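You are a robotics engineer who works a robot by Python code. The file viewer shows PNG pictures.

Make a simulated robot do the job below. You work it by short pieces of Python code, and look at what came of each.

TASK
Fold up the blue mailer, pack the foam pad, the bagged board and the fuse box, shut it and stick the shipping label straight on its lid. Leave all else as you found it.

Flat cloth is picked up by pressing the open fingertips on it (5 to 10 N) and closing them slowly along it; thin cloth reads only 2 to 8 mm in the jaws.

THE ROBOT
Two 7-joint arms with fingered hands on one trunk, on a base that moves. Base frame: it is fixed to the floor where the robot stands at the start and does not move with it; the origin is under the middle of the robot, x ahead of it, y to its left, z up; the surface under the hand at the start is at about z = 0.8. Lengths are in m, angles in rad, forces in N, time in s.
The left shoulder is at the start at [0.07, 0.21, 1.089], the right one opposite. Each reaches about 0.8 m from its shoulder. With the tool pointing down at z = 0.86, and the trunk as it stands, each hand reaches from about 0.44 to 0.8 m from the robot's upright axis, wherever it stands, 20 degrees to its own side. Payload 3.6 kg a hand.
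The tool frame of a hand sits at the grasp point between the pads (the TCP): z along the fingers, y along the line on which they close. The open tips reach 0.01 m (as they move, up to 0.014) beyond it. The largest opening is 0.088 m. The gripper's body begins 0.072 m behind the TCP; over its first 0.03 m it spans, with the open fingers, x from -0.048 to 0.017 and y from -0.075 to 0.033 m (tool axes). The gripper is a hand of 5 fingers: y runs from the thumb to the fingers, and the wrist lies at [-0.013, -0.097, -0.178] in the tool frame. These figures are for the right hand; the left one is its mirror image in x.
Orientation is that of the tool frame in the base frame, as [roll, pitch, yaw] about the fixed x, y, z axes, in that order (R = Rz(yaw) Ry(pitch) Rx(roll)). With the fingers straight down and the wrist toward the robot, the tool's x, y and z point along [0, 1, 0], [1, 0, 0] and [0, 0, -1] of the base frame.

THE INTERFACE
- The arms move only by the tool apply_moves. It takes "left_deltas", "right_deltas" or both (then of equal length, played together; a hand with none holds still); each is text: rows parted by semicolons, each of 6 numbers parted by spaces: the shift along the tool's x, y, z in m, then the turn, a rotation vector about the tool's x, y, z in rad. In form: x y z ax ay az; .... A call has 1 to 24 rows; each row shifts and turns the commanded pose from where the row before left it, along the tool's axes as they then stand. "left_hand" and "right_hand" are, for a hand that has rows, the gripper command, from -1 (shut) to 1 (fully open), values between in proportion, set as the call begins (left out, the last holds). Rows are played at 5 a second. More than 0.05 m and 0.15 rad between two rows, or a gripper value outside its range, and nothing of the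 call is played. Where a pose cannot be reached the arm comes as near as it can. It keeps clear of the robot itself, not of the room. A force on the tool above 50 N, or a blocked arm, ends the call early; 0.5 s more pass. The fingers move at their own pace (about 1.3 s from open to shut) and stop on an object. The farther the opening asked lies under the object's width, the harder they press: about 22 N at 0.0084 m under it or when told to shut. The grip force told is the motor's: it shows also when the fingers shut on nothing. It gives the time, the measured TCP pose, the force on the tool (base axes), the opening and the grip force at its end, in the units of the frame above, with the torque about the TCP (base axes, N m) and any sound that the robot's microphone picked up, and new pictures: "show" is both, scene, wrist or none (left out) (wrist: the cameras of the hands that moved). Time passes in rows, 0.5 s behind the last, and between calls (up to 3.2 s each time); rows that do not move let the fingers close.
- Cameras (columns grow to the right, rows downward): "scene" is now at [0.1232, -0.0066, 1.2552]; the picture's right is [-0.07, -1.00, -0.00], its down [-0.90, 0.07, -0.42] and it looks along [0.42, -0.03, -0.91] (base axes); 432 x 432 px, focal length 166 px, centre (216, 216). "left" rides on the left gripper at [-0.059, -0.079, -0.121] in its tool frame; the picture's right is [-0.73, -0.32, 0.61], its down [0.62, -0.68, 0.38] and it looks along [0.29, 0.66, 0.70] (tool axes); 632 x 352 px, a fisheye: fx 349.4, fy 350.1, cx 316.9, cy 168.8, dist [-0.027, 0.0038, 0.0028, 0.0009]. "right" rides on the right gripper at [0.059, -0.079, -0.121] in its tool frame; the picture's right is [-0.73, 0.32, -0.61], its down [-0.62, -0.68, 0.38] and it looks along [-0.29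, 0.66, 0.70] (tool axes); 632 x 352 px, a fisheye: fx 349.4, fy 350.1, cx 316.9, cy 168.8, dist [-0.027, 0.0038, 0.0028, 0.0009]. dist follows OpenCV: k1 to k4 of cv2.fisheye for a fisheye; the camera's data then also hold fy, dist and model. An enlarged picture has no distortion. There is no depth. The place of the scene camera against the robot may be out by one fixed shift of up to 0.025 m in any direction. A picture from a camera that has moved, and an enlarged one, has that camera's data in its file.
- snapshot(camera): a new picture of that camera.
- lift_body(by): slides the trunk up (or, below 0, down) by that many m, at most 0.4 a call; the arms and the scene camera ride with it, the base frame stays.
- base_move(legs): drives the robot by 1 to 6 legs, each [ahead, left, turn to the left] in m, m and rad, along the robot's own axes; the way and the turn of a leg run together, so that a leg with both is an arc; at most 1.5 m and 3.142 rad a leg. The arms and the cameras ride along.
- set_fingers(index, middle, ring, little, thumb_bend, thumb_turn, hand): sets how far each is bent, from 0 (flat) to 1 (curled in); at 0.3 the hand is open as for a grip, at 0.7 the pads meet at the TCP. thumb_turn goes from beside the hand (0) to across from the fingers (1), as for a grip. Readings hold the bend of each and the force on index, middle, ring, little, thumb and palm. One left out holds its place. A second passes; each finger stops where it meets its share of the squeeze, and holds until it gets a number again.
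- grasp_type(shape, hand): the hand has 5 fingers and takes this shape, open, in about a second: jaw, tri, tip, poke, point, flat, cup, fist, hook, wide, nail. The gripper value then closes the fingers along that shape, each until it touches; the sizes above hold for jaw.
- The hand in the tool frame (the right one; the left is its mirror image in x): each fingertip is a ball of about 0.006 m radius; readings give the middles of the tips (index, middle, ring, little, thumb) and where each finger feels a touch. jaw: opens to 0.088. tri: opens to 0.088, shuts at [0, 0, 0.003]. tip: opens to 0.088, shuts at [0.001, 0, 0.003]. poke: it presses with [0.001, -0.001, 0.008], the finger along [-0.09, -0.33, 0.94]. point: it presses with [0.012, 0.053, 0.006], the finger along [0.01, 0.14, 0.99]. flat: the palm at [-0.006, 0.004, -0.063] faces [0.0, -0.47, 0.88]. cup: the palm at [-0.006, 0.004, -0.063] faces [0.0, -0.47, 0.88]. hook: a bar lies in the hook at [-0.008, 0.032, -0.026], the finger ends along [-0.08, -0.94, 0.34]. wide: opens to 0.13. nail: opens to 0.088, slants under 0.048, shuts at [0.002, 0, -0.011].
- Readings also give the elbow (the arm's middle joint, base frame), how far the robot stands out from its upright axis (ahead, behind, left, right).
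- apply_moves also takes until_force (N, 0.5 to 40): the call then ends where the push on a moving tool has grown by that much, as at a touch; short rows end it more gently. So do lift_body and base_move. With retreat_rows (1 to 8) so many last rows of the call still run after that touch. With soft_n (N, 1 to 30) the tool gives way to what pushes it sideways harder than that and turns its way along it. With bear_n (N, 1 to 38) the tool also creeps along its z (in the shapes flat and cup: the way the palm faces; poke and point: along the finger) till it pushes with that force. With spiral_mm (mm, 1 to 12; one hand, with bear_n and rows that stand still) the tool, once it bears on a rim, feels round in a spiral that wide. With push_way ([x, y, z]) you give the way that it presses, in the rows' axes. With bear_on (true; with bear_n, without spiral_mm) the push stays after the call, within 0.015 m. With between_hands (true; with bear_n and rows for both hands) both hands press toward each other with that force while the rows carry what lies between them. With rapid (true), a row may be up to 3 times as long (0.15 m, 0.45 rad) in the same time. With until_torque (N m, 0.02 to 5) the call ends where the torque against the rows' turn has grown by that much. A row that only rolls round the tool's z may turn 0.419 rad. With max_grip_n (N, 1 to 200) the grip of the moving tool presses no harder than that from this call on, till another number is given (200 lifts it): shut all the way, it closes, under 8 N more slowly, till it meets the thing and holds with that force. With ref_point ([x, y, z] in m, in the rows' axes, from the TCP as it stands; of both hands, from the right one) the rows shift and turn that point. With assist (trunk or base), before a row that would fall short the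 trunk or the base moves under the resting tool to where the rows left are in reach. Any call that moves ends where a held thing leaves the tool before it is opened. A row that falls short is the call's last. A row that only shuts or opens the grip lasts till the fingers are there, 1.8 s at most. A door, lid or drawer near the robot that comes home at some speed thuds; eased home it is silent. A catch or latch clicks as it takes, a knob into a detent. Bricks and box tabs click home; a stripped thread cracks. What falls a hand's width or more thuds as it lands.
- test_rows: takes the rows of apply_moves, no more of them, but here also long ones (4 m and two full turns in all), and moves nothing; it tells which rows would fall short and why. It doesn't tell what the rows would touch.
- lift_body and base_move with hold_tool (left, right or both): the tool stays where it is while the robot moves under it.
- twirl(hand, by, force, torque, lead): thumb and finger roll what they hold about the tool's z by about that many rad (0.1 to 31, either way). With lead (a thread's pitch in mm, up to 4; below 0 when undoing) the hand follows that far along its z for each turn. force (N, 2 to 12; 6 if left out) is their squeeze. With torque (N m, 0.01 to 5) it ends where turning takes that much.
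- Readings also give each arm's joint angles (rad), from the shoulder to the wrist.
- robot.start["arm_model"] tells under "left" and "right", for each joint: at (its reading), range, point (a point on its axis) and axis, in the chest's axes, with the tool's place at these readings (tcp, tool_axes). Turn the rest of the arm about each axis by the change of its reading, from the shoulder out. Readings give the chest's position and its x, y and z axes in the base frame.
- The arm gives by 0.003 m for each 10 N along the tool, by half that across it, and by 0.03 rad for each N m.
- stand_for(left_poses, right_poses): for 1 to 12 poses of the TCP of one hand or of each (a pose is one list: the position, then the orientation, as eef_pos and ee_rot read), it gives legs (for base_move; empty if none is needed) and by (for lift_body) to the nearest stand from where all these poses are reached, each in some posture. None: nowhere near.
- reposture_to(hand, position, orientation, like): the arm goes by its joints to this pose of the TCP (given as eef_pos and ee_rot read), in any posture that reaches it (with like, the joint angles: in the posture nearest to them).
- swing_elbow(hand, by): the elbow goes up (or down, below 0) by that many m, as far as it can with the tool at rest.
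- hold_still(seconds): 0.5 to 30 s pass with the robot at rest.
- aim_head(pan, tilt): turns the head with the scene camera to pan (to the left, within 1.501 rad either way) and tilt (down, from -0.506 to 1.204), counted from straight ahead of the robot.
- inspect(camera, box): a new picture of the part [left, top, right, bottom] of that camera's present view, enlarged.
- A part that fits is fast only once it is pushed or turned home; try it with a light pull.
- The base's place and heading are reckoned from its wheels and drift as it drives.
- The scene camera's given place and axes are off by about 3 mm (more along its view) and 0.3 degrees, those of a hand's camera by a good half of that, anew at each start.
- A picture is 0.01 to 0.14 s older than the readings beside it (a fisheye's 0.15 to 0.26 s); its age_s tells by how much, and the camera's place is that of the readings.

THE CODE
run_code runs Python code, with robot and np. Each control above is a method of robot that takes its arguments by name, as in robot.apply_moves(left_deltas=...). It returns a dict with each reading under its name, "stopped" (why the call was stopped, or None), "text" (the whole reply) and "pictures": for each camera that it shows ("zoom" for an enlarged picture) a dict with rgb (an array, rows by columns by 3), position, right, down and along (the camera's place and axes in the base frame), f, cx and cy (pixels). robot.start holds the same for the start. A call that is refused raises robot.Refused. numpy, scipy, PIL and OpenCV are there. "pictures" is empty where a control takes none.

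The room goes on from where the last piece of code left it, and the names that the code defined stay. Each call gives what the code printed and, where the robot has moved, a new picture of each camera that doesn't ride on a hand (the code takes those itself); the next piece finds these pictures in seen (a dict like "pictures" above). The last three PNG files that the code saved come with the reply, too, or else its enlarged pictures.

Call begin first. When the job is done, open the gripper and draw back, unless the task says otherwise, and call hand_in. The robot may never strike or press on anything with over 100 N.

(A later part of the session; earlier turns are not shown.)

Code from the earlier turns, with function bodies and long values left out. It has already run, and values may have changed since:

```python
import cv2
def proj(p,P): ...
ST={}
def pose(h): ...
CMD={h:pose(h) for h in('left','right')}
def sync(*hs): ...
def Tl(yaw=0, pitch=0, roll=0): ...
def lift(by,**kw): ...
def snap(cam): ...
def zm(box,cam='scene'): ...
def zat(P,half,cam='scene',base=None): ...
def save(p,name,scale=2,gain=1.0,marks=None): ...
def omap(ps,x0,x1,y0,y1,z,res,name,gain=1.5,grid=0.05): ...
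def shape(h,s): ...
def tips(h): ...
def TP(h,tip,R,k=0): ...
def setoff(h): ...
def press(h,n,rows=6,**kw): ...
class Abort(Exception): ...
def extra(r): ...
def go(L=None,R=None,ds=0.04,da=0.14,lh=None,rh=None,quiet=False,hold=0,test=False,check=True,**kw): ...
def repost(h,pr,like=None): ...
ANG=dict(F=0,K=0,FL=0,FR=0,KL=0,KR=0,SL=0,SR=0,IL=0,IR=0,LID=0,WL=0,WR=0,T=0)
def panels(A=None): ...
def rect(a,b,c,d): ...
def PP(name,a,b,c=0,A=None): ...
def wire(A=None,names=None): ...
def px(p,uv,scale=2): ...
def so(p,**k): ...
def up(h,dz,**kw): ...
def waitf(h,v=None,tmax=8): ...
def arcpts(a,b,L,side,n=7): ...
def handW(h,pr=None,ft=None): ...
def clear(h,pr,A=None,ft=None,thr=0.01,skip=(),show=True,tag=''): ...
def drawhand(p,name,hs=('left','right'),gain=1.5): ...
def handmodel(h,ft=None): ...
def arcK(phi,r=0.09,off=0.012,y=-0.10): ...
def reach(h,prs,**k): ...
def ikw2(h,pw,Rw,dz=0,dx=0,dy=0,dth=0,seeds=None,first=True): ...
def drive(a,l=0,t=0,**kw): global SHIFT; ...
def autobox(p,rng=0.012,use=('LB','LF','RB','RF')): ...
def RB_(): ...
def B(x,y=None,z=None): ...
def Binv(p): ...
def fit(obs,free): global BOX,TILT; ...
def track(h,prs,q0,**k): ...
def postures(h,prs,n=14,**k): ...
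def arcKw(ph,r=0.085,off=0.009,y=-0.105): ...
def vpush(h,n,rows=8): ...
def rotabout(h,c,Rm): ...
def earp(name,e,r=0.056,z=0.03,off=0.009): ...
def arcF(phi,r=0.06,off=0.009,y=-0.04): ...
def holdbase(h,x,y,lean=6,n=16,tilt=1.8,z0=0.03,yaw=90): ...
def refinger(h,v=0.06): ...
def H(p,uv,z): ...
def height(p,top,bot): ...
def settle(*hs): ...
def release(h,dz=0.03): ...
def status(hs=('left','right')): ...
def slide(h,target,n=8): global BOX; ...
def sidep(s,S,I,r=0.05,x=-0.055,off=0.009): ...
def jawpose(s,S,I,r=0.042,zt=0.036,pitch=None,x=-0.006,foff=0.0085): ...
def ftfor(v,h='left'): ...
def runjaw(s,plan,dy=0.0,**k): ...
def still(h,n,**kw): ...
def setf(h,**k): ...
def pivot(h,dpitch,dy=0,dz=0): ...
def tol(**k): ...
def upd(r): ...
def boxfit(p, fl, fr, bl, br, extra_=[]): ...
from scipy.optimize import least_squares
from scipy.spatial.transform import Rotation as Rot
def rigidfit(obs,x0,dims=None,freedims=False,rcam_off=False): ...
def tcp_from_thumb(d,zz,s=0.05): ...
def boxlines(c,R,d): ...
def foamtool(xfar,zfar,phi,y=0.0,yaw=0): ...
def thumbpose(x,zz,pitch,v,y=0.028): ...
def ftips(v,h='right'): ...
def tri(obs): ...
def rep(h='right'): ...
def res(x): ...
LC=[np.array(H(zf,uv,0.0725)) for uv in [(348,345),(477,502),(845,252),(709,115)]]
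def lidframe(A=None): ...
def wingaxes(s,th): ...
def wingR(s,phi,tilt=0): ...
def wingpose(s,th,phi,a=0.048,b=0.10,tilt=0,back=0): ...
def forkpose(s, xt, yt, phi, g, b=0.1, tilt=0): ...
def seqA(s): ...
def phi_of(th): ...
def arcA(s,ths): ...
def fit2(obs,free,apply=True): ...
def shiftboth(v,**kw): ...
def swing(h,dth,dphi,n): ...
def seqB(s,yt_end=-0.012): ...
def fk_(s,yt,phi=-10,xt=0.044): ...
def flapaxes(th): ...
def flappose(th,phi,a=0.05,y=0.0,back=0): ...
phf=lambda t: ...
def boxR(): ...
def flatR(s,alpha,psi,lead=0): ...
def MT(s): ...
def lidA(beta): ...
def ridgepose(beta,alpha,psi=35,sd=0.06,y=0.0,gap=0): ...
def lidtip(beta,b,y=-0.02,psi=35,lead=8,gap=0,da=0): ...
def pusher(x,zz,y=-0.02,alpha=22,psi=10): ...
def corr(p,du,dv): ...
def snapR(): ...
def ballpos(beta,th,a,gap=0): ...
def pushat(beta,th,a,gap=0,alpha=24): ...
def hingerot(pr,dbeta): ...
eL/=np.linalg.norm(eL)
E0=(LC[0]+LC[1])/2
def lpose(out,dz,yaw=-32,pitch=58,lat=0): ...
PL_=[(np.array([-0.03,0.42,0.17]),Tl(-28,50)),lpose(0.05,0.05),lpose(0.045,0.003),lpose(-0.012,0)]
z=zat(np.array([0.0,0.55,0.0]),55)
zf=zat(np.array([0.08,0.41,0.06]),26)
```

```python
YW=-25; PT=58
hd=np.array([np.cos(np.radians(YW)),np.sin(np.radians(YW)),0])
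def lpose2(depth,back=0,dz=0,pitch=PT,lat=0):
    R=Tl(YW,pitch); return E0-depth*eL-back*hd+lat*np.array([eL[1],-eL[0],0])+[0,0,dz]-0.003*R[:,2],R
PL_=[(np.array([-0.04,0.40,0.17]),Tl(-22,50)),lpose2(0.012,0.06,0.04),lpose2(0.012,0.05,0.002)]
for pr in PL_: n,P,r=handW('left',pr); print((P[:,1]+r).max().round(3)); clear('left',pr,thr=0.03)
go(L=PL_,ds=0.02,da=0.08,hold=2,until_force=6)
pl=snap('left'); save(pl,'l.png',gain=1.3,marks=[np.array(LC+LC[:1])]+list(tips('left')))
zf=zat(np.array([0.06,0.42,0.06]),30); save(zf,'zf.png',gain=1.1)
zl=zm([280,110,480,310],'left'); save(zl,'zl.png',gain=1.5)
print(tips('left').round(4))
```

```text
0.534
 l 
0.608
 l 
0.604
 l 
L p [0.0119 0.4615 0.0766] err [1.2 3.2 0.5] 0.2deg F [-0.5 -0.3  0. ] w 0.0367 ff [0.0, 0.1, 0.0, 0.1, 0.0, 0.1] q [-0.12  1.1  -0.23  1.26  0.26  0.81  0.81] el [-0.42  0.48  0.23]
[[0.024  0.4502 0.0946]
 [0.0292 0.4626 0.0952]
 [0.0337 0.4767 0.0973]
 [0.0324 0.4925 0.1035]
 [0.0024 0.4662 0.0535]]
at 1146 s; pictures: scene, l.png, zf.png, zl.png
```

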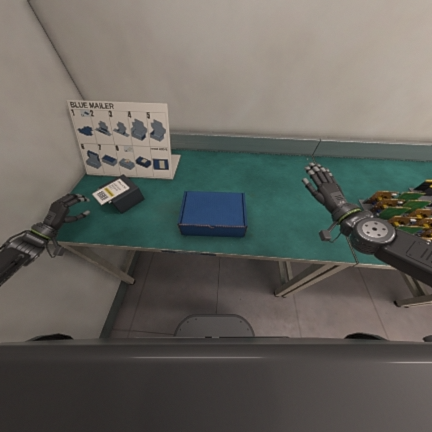

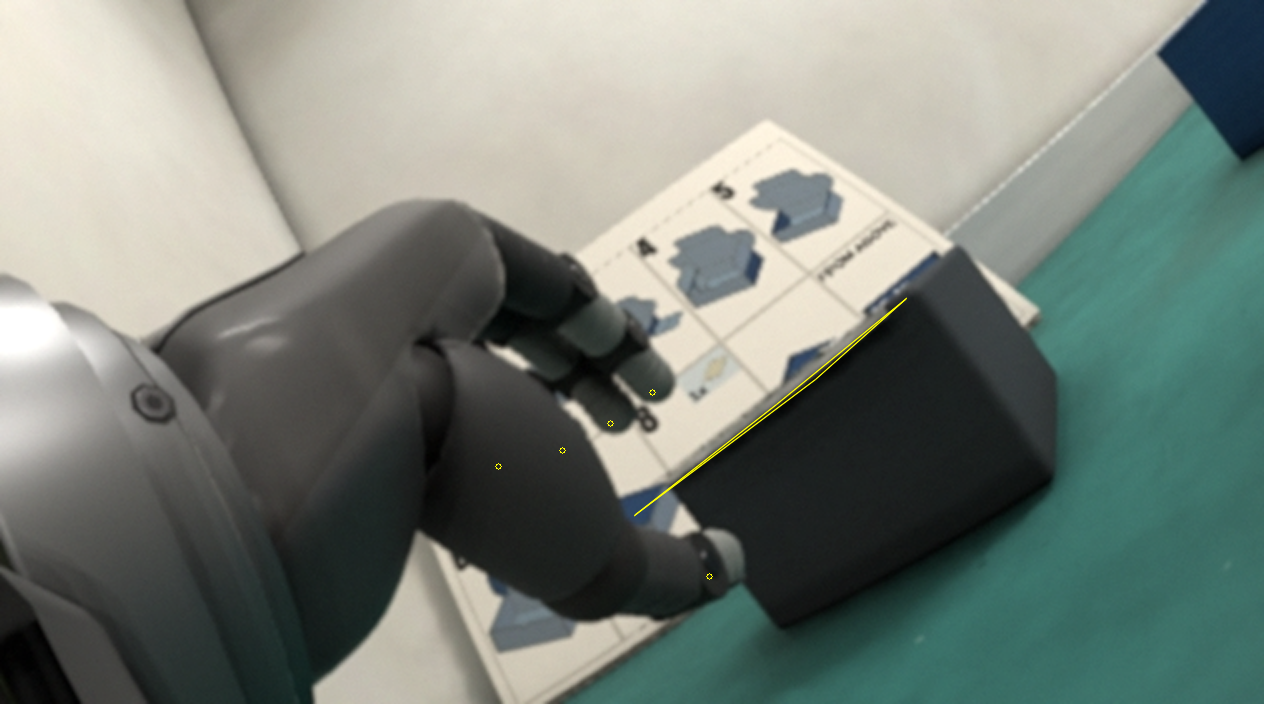

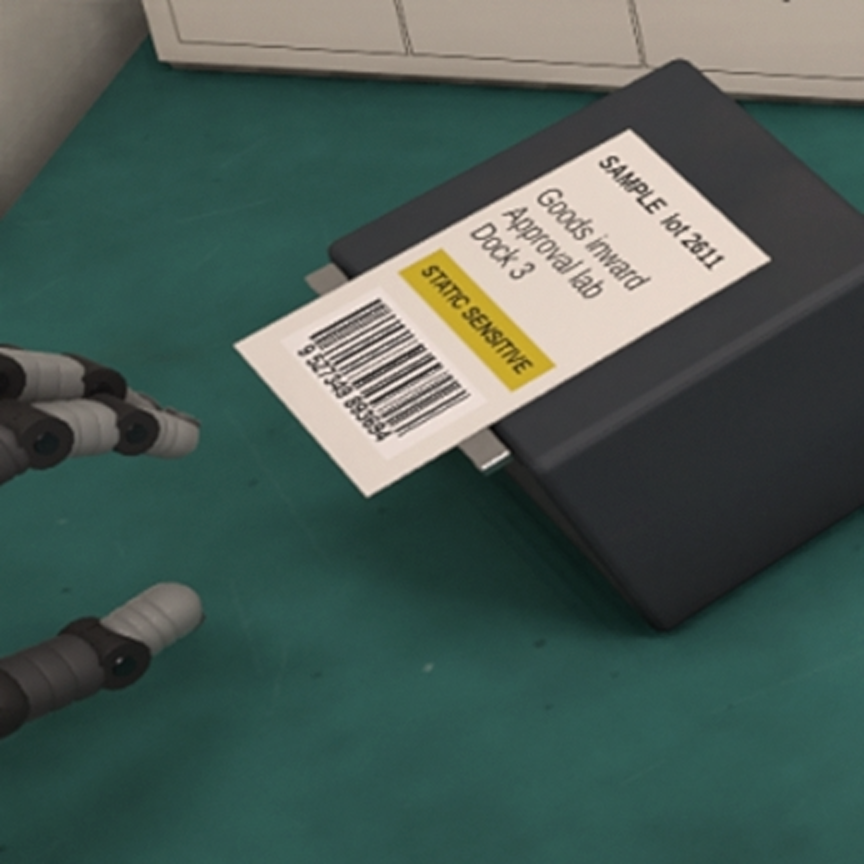

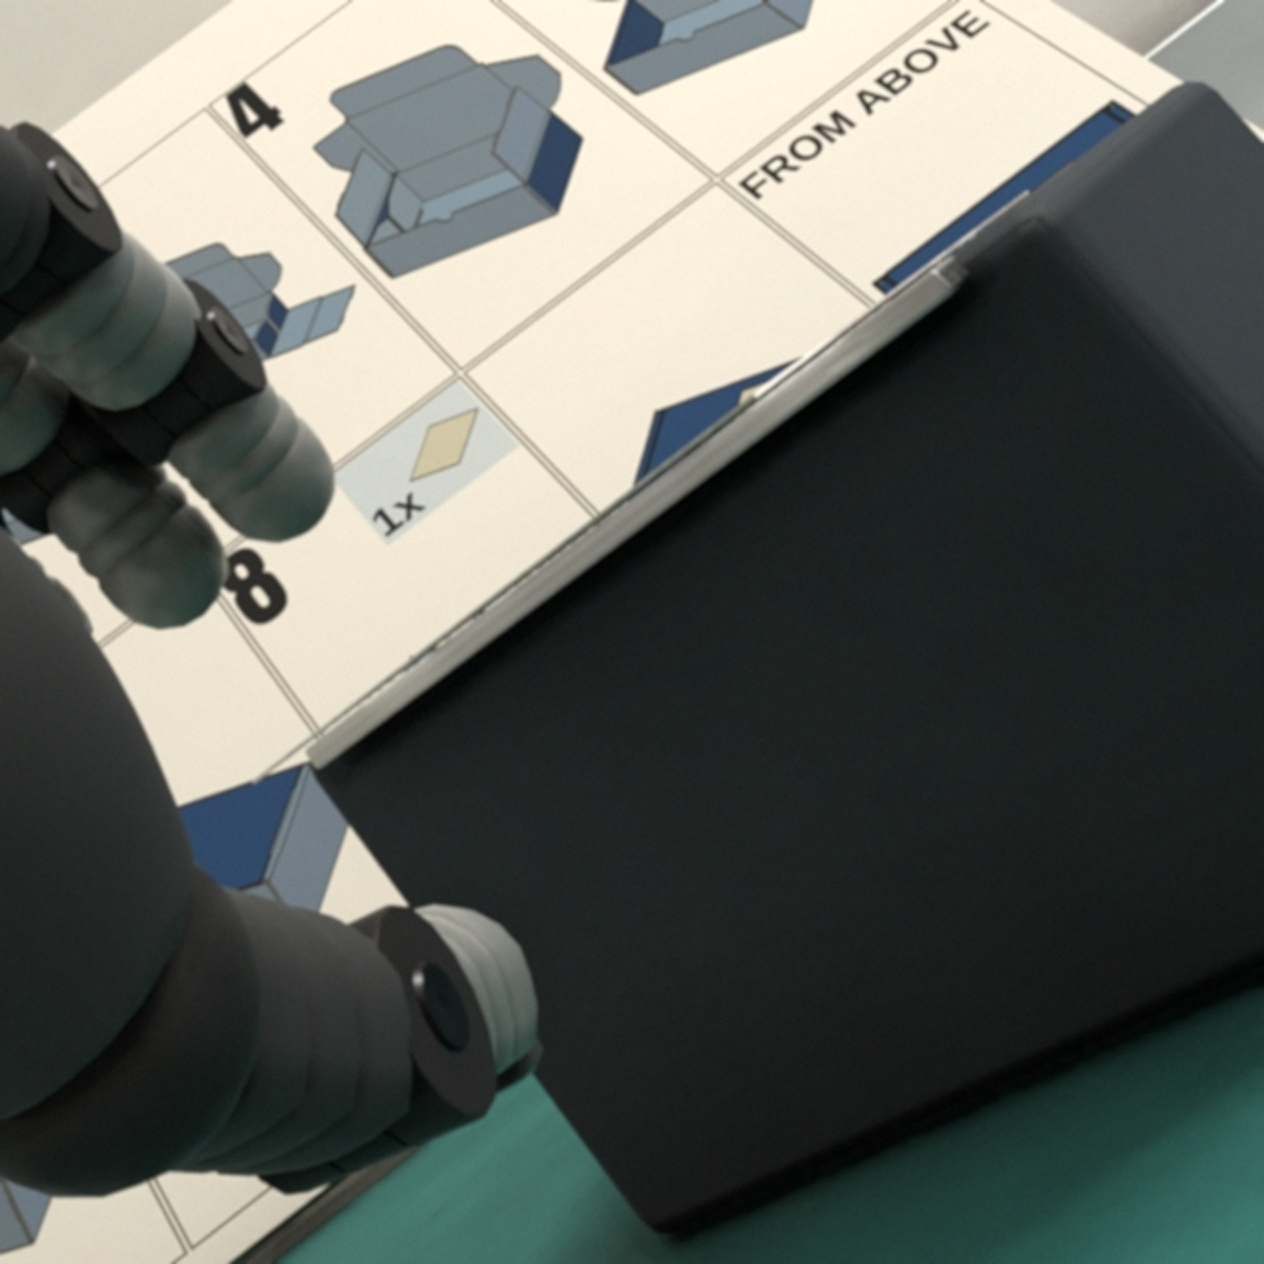

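```python
LC2=[np.array(H(zf,uv,0.073)) for uv in [(232,346),(366,497),(770,258),(628,128)]]; print(np.round(LC2,4))
print('bar',np.round([H(zf,uv,0.072) for uv in [(305,277),(483,468)]],4))
E0=(LC2[0]+LC2[1])/2; print(E0)
PT=63
pg=lpose2(0.014,0,0.001,pitch=PT); clear('left',pg,thr=0.03)
go(L=[lpose2(0.014,0.03,0.001,pitch=PT)],ds=0.008,da=0.04,until_force=4,quiet=True)
go(L=[pg],ds=0.005,hold=3,until_force=3)
pl=snap('left'); save(pl,'l.png',gain=1.3,marks=[np.array(LC2+LC2[:1])]+list(tips('left')))
zf=zat(np.array([0.06,0.42,0.06]),30); save(zf,'zf.png',gain=1.1)
T_=tips('left'); print(T_.round(4)); print('depths',((E0-T_)@eL).round(4))
```

```text
[[0.0772 0.4726 0.073 ]
 [0.0245 0.4155 0.073 ]
 [0.11   0.3376 0.073 ]
 [0.1628 0.3947 0.073 ]]
bar [[0.1039 0.4646 0.072 ]
 [0.035  0.39   0.072 ]]
[0.0508 0.4441 0.073 ]
 l table/wrist:22
L p [0.0598 0.4355 0.0755] err [ 1.1 -0.2  0.1] 0.2deg F [ 0.2  0.3 -0.5] w 0.0367 ff [0.0, 0.1, 0.0, 0.0, 0.0, 0.1] q [ 0.14  0.96 -0.35  1.11  0.17  0.84  0.83] el [-0.37  0.46  0.19]
[[0.0704 0.4249 0.0948]
 [0.0756 0.4374 0.0954]
 [0.0799 0.4515 0.0973]
 [0.0782 0.4675 0.1028]
 [0.0523 0.4393 0.0515]]
depths [0.0274 0.0229 0.0165 0.0044 0.0043]
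at 1149 s; pictures: scene, l.png, zf.png
```

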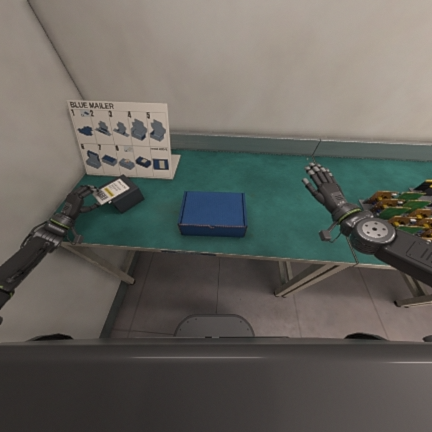

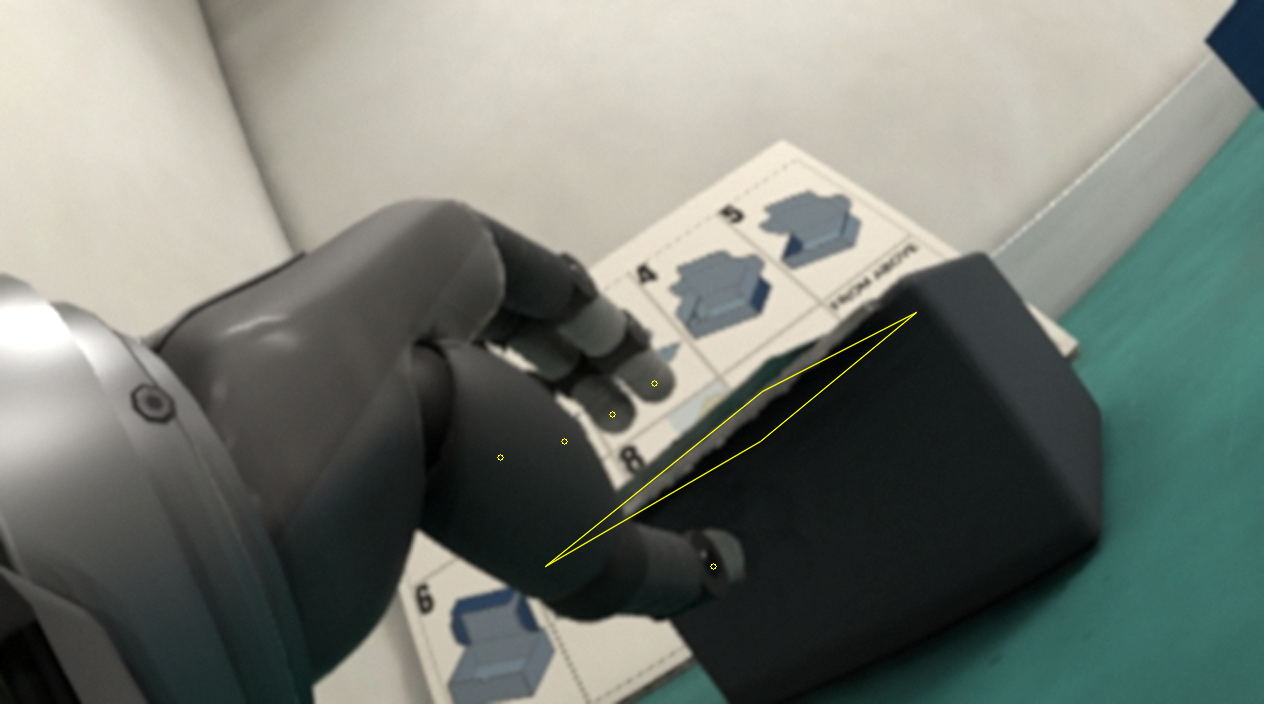

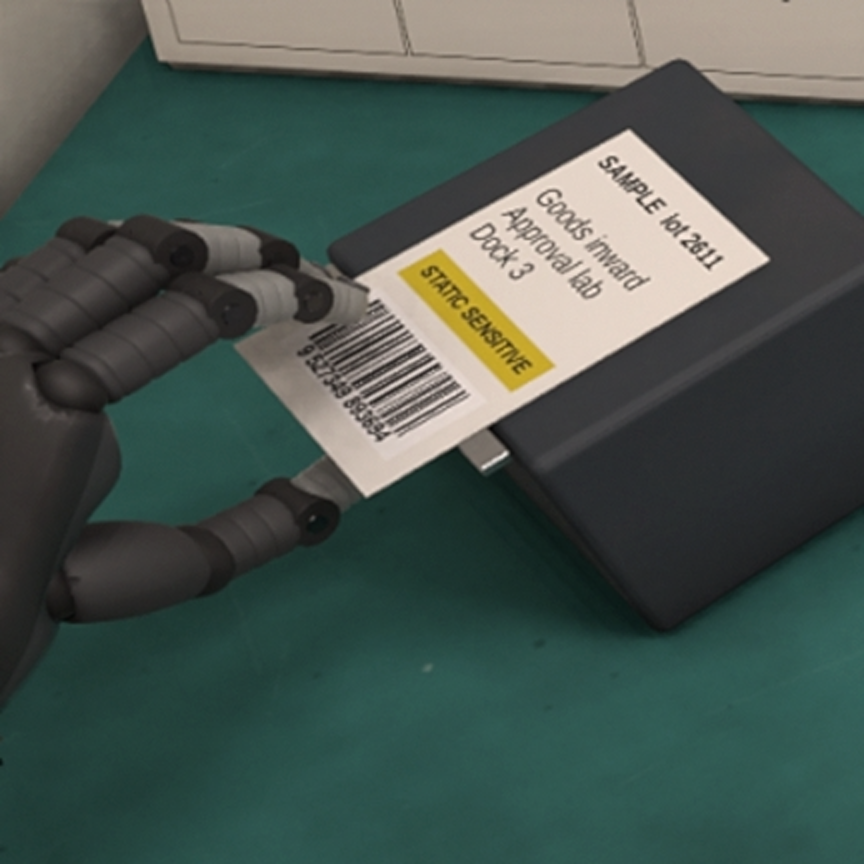

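```python
pg=lpose2(0.014,0,0.004,pitch=PT)
go(L=[pg],ds=0.002,hold=2,quiet=True)
go(L=[pg],lh=-1,hold=10,max_grip_n=10); rep('left'); print(np.round(ST['left_fingertips'],4))
pl=snap('left'); save(pl,'l.png',gain=1.4)
zf=zat(np.array([0.06,0.42,0.06]),30); save(zf,'zf.png',gain=1.1)
T_=tips('left'); print(T_.round(4)); print('depths',((E0-T_)@eL).round(4))
```

```text
L p [0.059  0.4377 0.0791] err [0.3 2.  0.7] 0.5deg F [1.3 0.2 3.6] w 0.0001 ff [6.4, 1.8, 6.0, 0.0, 11.2, 0.0] q [ 0.14  0.96 -0.34  1.12  0.17  0.84  0.82] el [-0.37  0.46  0.19]
t 1154.2 w 0.0001 gf 9.8 ff [6.4, 1.8, 6.0, 0.0, 11.2, 0.0] touch [[-0.0046, -0.0001, 0.0046], [0.0101, 0.0001, 0.0062], [0.0264, -0.0006, 0.0053], None, [0.0001, -0.0077, -0.0078]] mF [0.72, 0.11, 1.66]
[[-0.0053  0.0027  0.0039]
 [ 0.0089  0.0036  0.0037]
 [ 0.0243  0.0023  0.0012]
 [ 0.0344  0.     -0.0101]
 [ 0.     -0.0075  0.0027]]
[[0.061  0.4309 0.0798]
 [0.0672 0.4437 0.0807]
 [0.0712 0.4589 0.0807]
 [0.0653 0.4727 0.0837]
 [0.0582 0.4381 0.0712]]
depths [ 0.0164  0.0124  0.0051 -0.0086  0.0094]
at 1154 s; pictures: scene, l.png, zf.png
```

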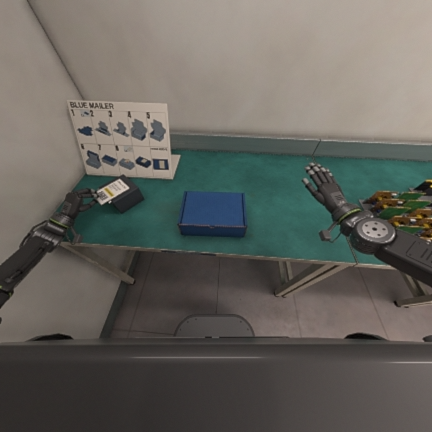

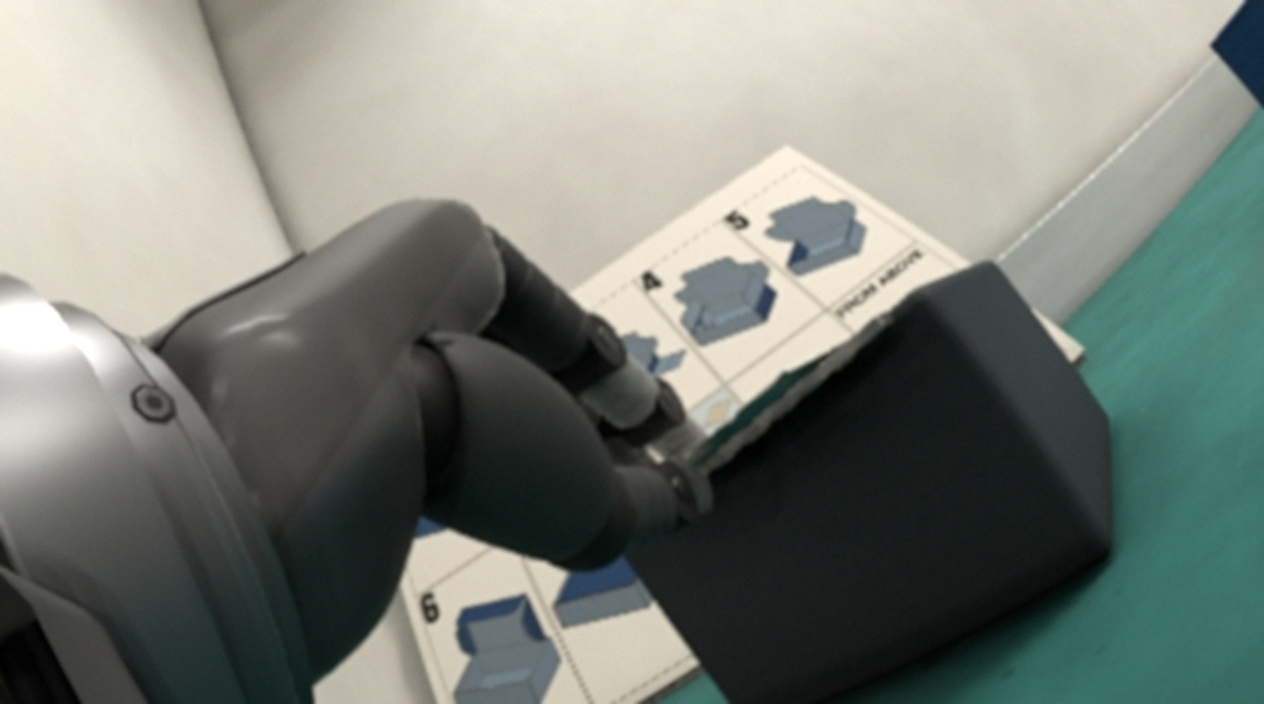

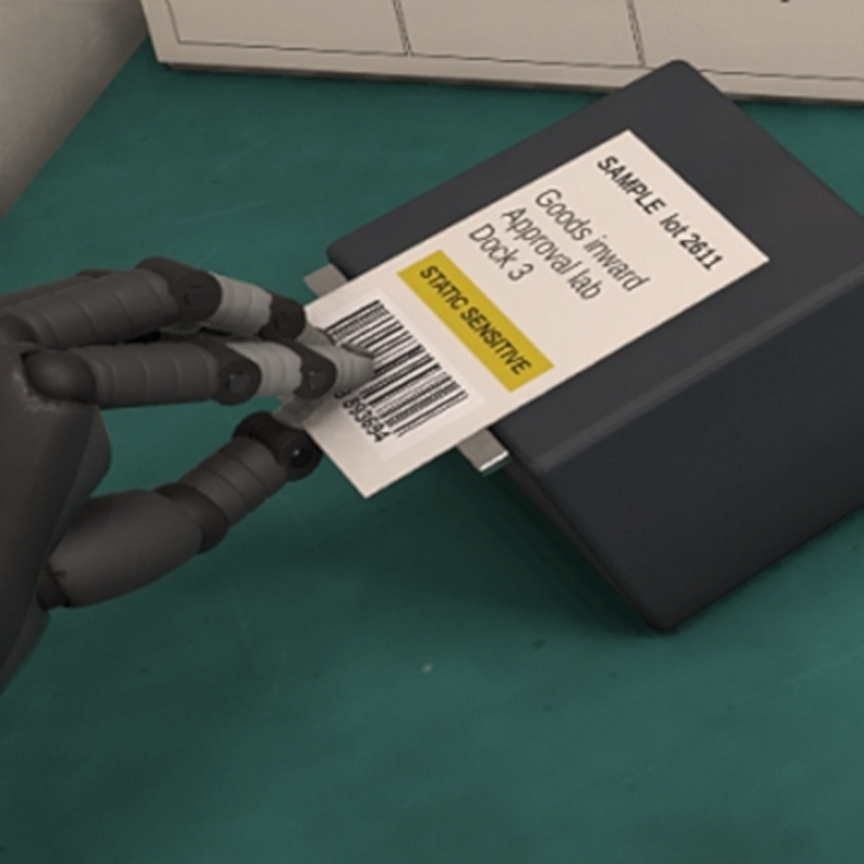

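```python
p_,R_=CMD['left']
for k in (1,2,3):
    try: go(L=[(p_+k*0.004*eL+[0,0,k*0.0015],R_)],ds=0.001,hold=3,until_force=8,quiet=True)
    except Abort as e: print('abort',e); break
    rep('left'); print(ST['left_wrist_force'],(pose('left')[0]-CMD['left'][0]).round(4))
    if ST['stopped']: break
pl=snap('left'); save(pl,'l.png',gain=1.4)
zf=zat(np.array([0.06,0.42,0.06]),30); save(zf,'zf.png',gain=1.1)
```

```text
t 1156.0 w 0.0001 gf 10.1 ff [8.6, 1.3, 3.7, 0.0, 10.9, 0.0] touch [[-0.0058, 0.0006, 0.0053], [0.0089, -0.0005, 0.0055], [0.0233, -0.0027, 0.0035], None, [-0.0001, -0.0063, -0.0057]] mF [0.56, 0.03, 3.16]
[0.4, -0.4, 2.2] [ 0.0012  0.0003 -0.0003]
t 1157.8 w 0.0001 gf 10.5 ff [8.4, 0.8, 2.5, 0.0, 10.1, 0.0] touch [[-0.0063, -0.0003, 0.005], [0.0078, -0.0009, 0.0049], [0.0235, -0.005, 0.0008], None, [-0.0002, -0.0058, -0.0056]] mF [1.08, 0.1, 1.93]
[-0.1, 0.4, 0.6] [-0.0014  0.0015 -0.0006]
t 1159.6 w 0.0001 gf 9.9 ff [8.3, 0.6, 2.8, 0.0, 10.0, 0.1] touch [[-0.0062, -0.0002, 0.0052], [0.0084, -0.0008, 0.0045], [0.0225, -0.0047, 0.001], None, [-0.001, -0.0063, -0.0055]] mF [0.49, 0.32, 1.91]
[0.2, 0.1, 1.0] [ 0.0007  0.0001 -0.0011]
at 1160 s; pictures: scene, l.png, zf.png
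```

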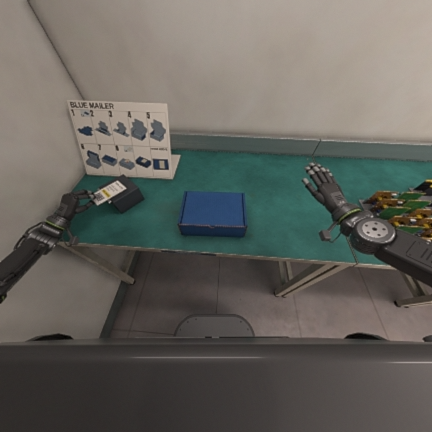

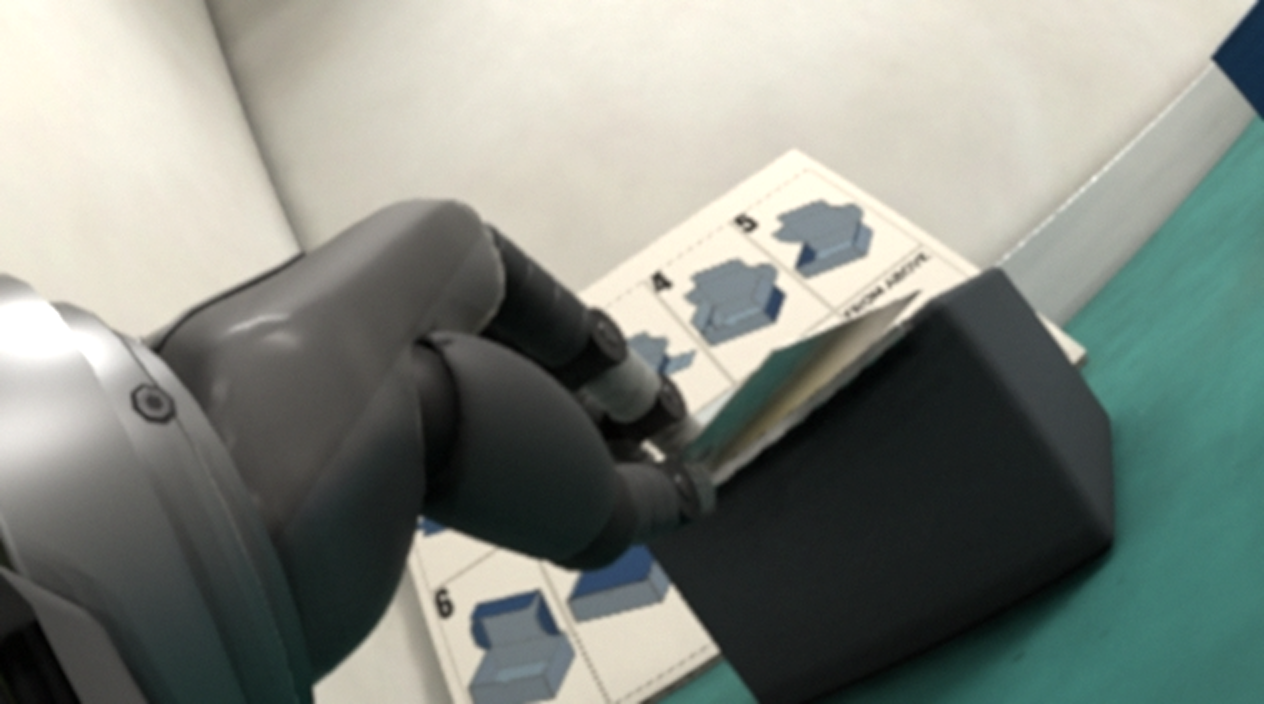

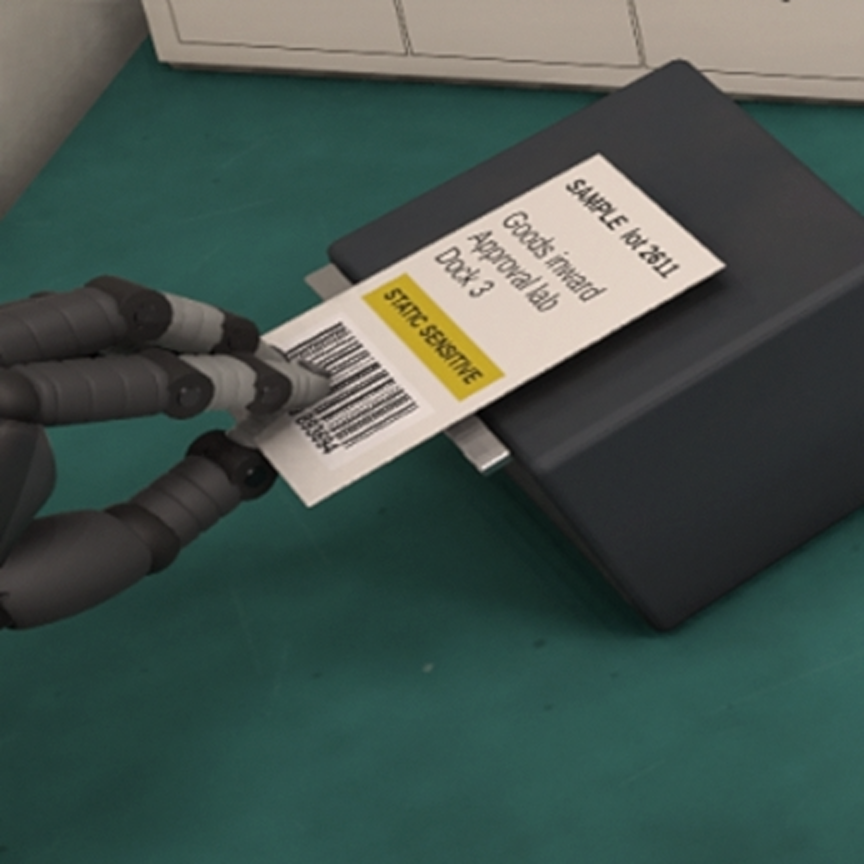

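```python
p_,R_=CMD['left']
for k in (1,2,3,4):
    try: go(L=[(p_+k*0.0*eL+[0,0,k*0.012],R_)],ds=0.003,hold=2,quiet=True,max_grip_n=8)
    except Abort as e: print('abort',e); break
    rep('left')
pl=snap('left'); save(pl,'l.png',gain=1.4)
zf=zat(np.array([0.06,0.42,0.09]),30); save(zf,'zf.png',gain=1.1)
```

```text
t 1161.3 w 0.0001 gf 8.0 ff [5.2, 0.4, 1.0, 0.0, 6.5, 0.0] touch [[-0.0043, -0.0015, 0.0053], [0.0079, -0.0028, 0.0038], [0.0218, -0.006, 0.0001], None, [0.001, -0.0033, 0.0011]] mF [0.05, 0.13, 0.12]
t 1162.6 w 0.0001 gf 8.0 ff [5.1, 0.2, 1.2, 0.0, 6.3, 0.0] touch [[-0.0054, -0.0014, 0.0042], None, [0.0229, -0.0057, 0.0006], None, [0.0005, -0.0027, 0.0008]] mF [0.33, 0.56, -0.05]
t 1163.9 w 0.0001 gf 7.7 ff [5.0, 0.2, 1.3, 0.0, 6.3, 0.0] touch [[-0.0051, -0.0025, 0.0043], None, [0.0224, -0.0055, -0.0002], None, [0.0011, -0.003, 0.0021]] mF [0.26, 0.16, 0.33]
t 1165.2 w 0.0001 gf 8.0 ff [5.0, 0.1, 1.3, 0.0, 6.4, 0.0] touch [[-0.0046, -0.0023, 0.0037], None, [0.0237, -0.0045, -0.0004], None, [0.0004, -0.0036, 0.0022]] mF [0.3, 0.19, 0.19]
at 1165 s; pictures: scene, l.png, zf.png
```

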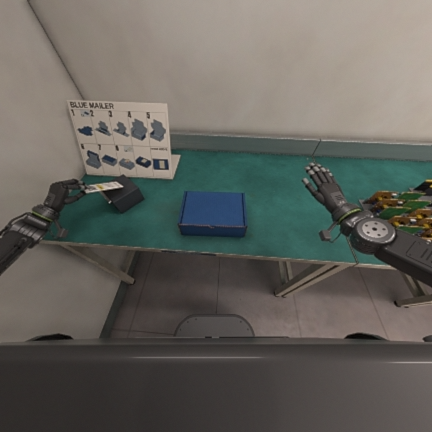

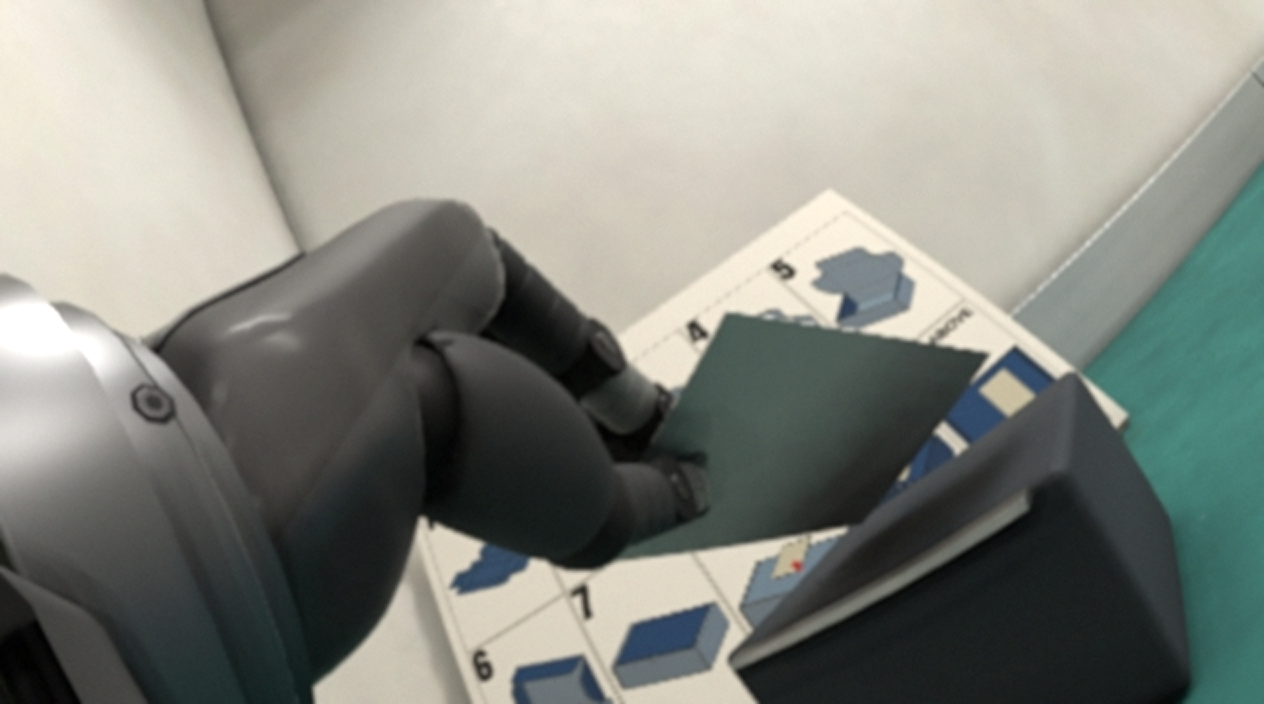

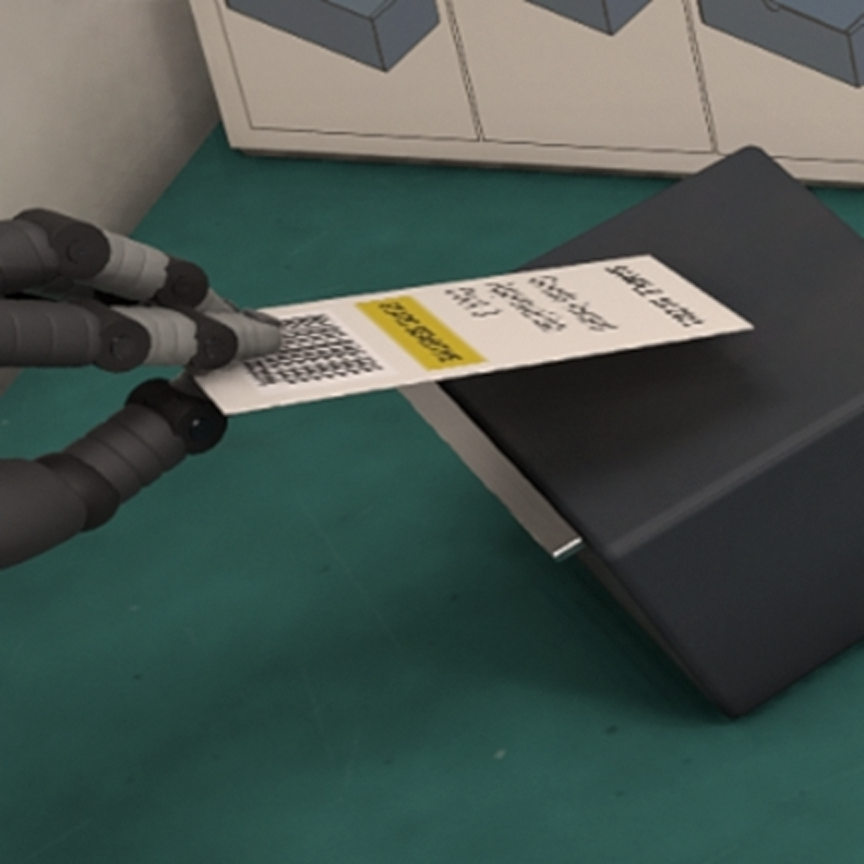

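```python
LD=np.array([0.1155,0.0775])
def labfit(obs,x0,edges=()):
    def res(x):
        c=x[:3];R=Rot.from_euler('xyz',x[3:6]).as_matrix(); r=[]
        cor=lambda s:c+R@np.array([s[0]*LD[0]/2,s[1]*LD[1]/2,0])
        for p,s,uv in obs: r+=list(np.ravel(proj(p,cor(s)))*2+0.5-np.array(uv))
        for p,s1,s2,uv in edges:
            Q=np.array([np.ravel(proj(p,cor(s1)+(cor(s2)-cor(s1))*t))*2+0.5 for t in np.linspace(0,1,21)])
            i=min(np.argmin(np.linalg.norm(Q-uv,axis=1)),19); d=Q[i+1]-Q[i]; d/=np.linalg.norm(d); w=np.array(uv)-Q[i]; r.append(d[0]*w[1]-d[1]*w[0])
        return np.array(r)
    o=least_squares(res,x0,x_scale=[.01,.01,.01,.1,.1,.1]); c=o.x[:3];R=Rot.from_euler('xyz',o.x[3:6]).as_matrix()
    print('c',c.round(4),'rpy',np.degrees(o.x[3:6]).round(1),'res',o.fun.round(1))
    pt,Rt=pose('left'); ct=Rt.T@(c-pt); Rlt=Rt.T@R
    print('in tool',ct.round(4),np.degrees(Rot.from_matrix(Rlt).as_euler('xyz')).round(1),'TCP in label',(R.T@(pt-c)).round(4))
    return c,R,ct,Rlt
obs=[(zf,(-1,-1),(225,415)),(zf,(1,-1),(754,328)),(zf,(1,1),(652,255)),(pl,(-1,-1),(727,313)),(pl,(1,-1),(986,353))]
edges=[(pl,(-1,1),(1,1),(630,558)),(pl,(-1,1),(1,1),(845,525)),(pl,(1,-1),(1,1),(890,497)),(pl,(-1,-1),(-1,1),(670,412)),(zf,(-1,1),(1,1),(260,307)),(zf,(-1,-1),(-1,1),(197,382))]
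LF=labfit(obs,[0.08,0.41,0.11,-0.3,0.3,-0.74],edges)
print('thumb in label',(LF[1].T@(tips('left')[4]-LF[0])).round(4),'index',(LF[1].T@(tips('left')[0]-LF[0])).round(4))
```

```text
c [0.0748 0.406  0.1144] rpy [-15.8  21.2 -48. ] res [ 5.   5.2  8.  -0.6  0.6 -4.3 -6.9 -1.3  5.8  1.8 -5.7 -4.1 -7.5 -7.8 -2.6  0.6]
in tool [-0.0245  0.0029  0.0411] [ 93.6 -68.  170.3] TCP in label [-0.0473  0.0075  0.0008]
thumb in label [-0.0461  0.0086 -0.0064] index [-0.0431  0.0035  0.0018]
at 1165 s; pictures: none, as the robot has not moved
```

```python
zs=zm([140,150,174,176],'scene'); save(zs,'zs.png',gain=1.2)
zl=zm([465,165,545,225],'left'); save(zl,'zl.png',gain=1.2)
```

```text
at 1165 s; pictures: zs.png, zl.png
```

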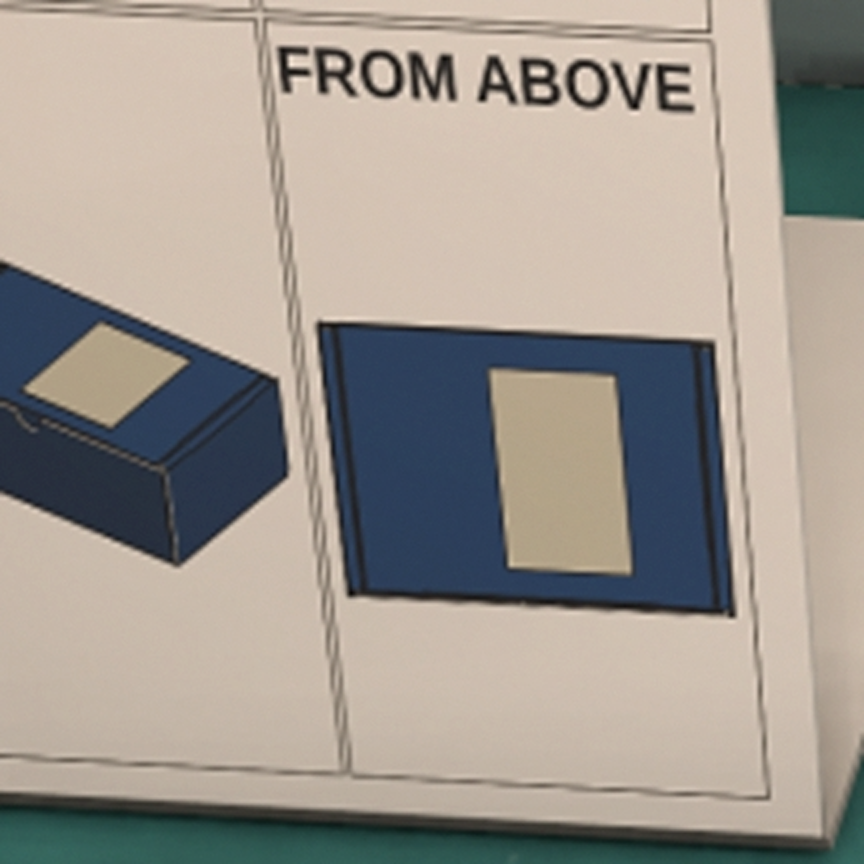

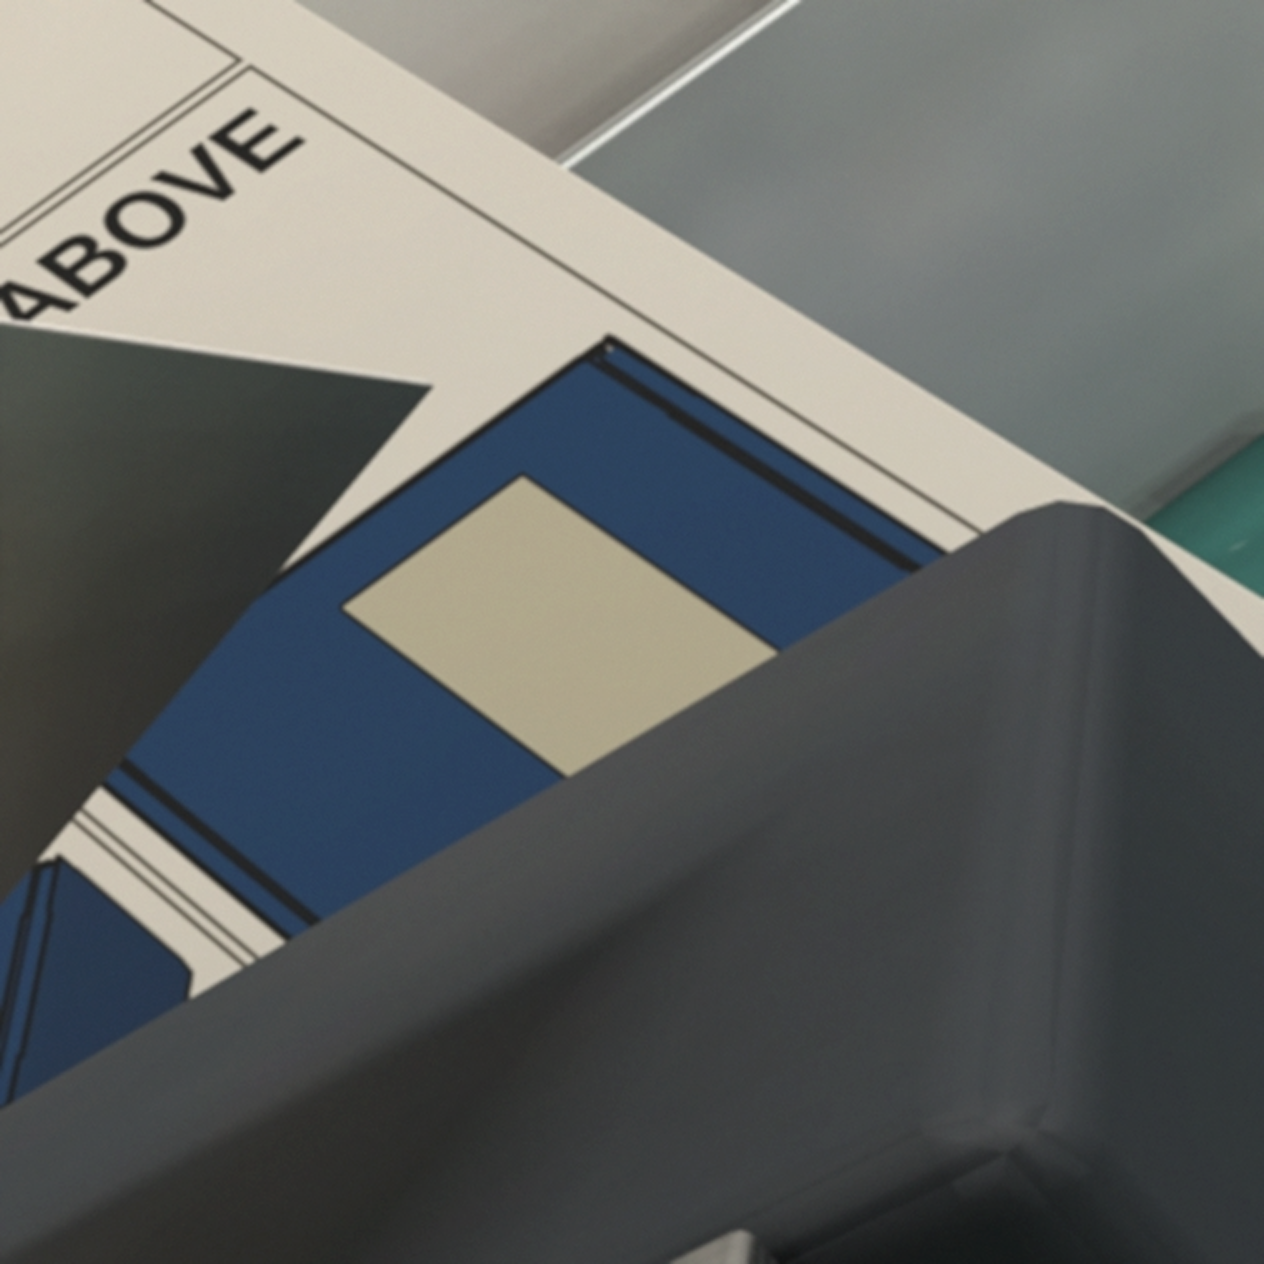

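```python
Hm=cv2.getPerspectiveTransform(np.float32([(319,323),(713,342),(734,614),(351,596)]),np.float32([(0.078,0.117),(0.078,-0.117),(-0.078,-0.117),(-0.078,0.117)]))
q=cv2.perspectiveTransform(np.float32([[(489,368),(616,375),(633,575),(508,569)]]),Hm)[0]; print(q.round(4),q.mean(0).round(4))
LT=q.mean(0).astype(float)
ct,Rlt=LF[2],LF[3]
ZL=0.0762
def labtool(pitch,dz=0,dx=0,dy=0,dyaw=0,roll=0):
    Rl=boxR()@Rot.from_euler('xyz',[roll,pitch,dyaw],degrees=True).as_matrix()
    far=B(LT[0]+LD[0]/2+dx,LT[1]+dy,ZL+dz); c=far-Rl[:,0]*LD[0]/2
    R=Rl@Rlt.T; return c-R@ct,R
for pit in (14,17,20,24):
    pr=labtool(pit); print(pit,Binv(pr[0]).round(3),'wrist',(pr[0]+pr[1]@[0.013,-0.097,-0.178]).round(3),'z',pr[1][:,2].round(2),end=''); clear('left',pr,thr=0.02)
Rp=lambda x,y,zz:(B(x,y,zz)-Tl(75,15)@np.array([0.001,-0.001,0.008]),Tl(75,15))
for dx in (0,-0.08):
  for dy in (0,-0.1,-0.2,-0.3):
    o=ikw2('left',*labtool(19),dx=dx,dy=dy,seeds=[np.array([0.1,0.3,-0.6,1.5,0.2,0.3,0.5])])
    print(dx,dy,reach('left',[labtool(19,0.05),labtool(19)],dx=dx,dy=dy),reach('right',[Rp(0.04,-0.02,0.08),Rp(-0.04,-0.02,0.08)],dx=dx,dy=dy),(o[0][0].round(2),o[0][1][3].round(2)) if o else None)
```

```text
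[[ 0.0573  0.0183]
 [ 0.0568 -0.0573]
 [-0.0578 -0.0571]
 [-0.0577  0.0191]] [-0.0003 -0.0193]
14 [-0.044 -0.012  0.102] wrist [-0.233 -0.044  0.057] z [ 0.91  0.33 -0.25] l F/thumb:-1 LID/thumb:2 table/wrist:9 LID/thumbtip:11 table/cam:18
17 [-0.043 -0.012  0.108] wrist [-0.234 -0.044  0.072] z [ 0.9   0.33 -0.29] l F/thumb:6 LID/thumb:9 LID/thumbtip:17
20 [-0.041 -0.012  0.113] wrist [-0.234 -0.044  0.088] z [ 0.88  0.33 -0.34] l F/thumb:13 LID/thumb:16
24 [-0.038 -0.012  0.12 ] wrist [-0.232 -0.044  0.108] z [ 0.86  0.33 -0.4 ] l 
Traceback (most recent call last):
  File "code202", line 15, in <module>
    o=ikw2('left',*labtool(19),dx=dx,dy=dy,seeds=[np.array([0.1,0.3,-0.6,1.5,0.2,0.3,0.5])])
  File "code33", line 9, in ikw2
    o=ik1(h,P,R,np.array(s,float))
  File "code18", line 24, in ik1
    p,r,J,ps=fkJ(h,q); e=np.r_[(P-p)*4,cv2.Rodrigues(R@r.T)[0].ravel()]
             ~~~^^^^^
  File "code18", line 16, in fkJ
    ps[i]=R@PT[h][i]+t; ax[i]=R@AX[h][i]; d=q[i]-AM[h]['at'][i]
            ~~^^^
TypeError: 'int' object is not subscriptable
at 1165 s; pictures: none, as the robot has not moved
```

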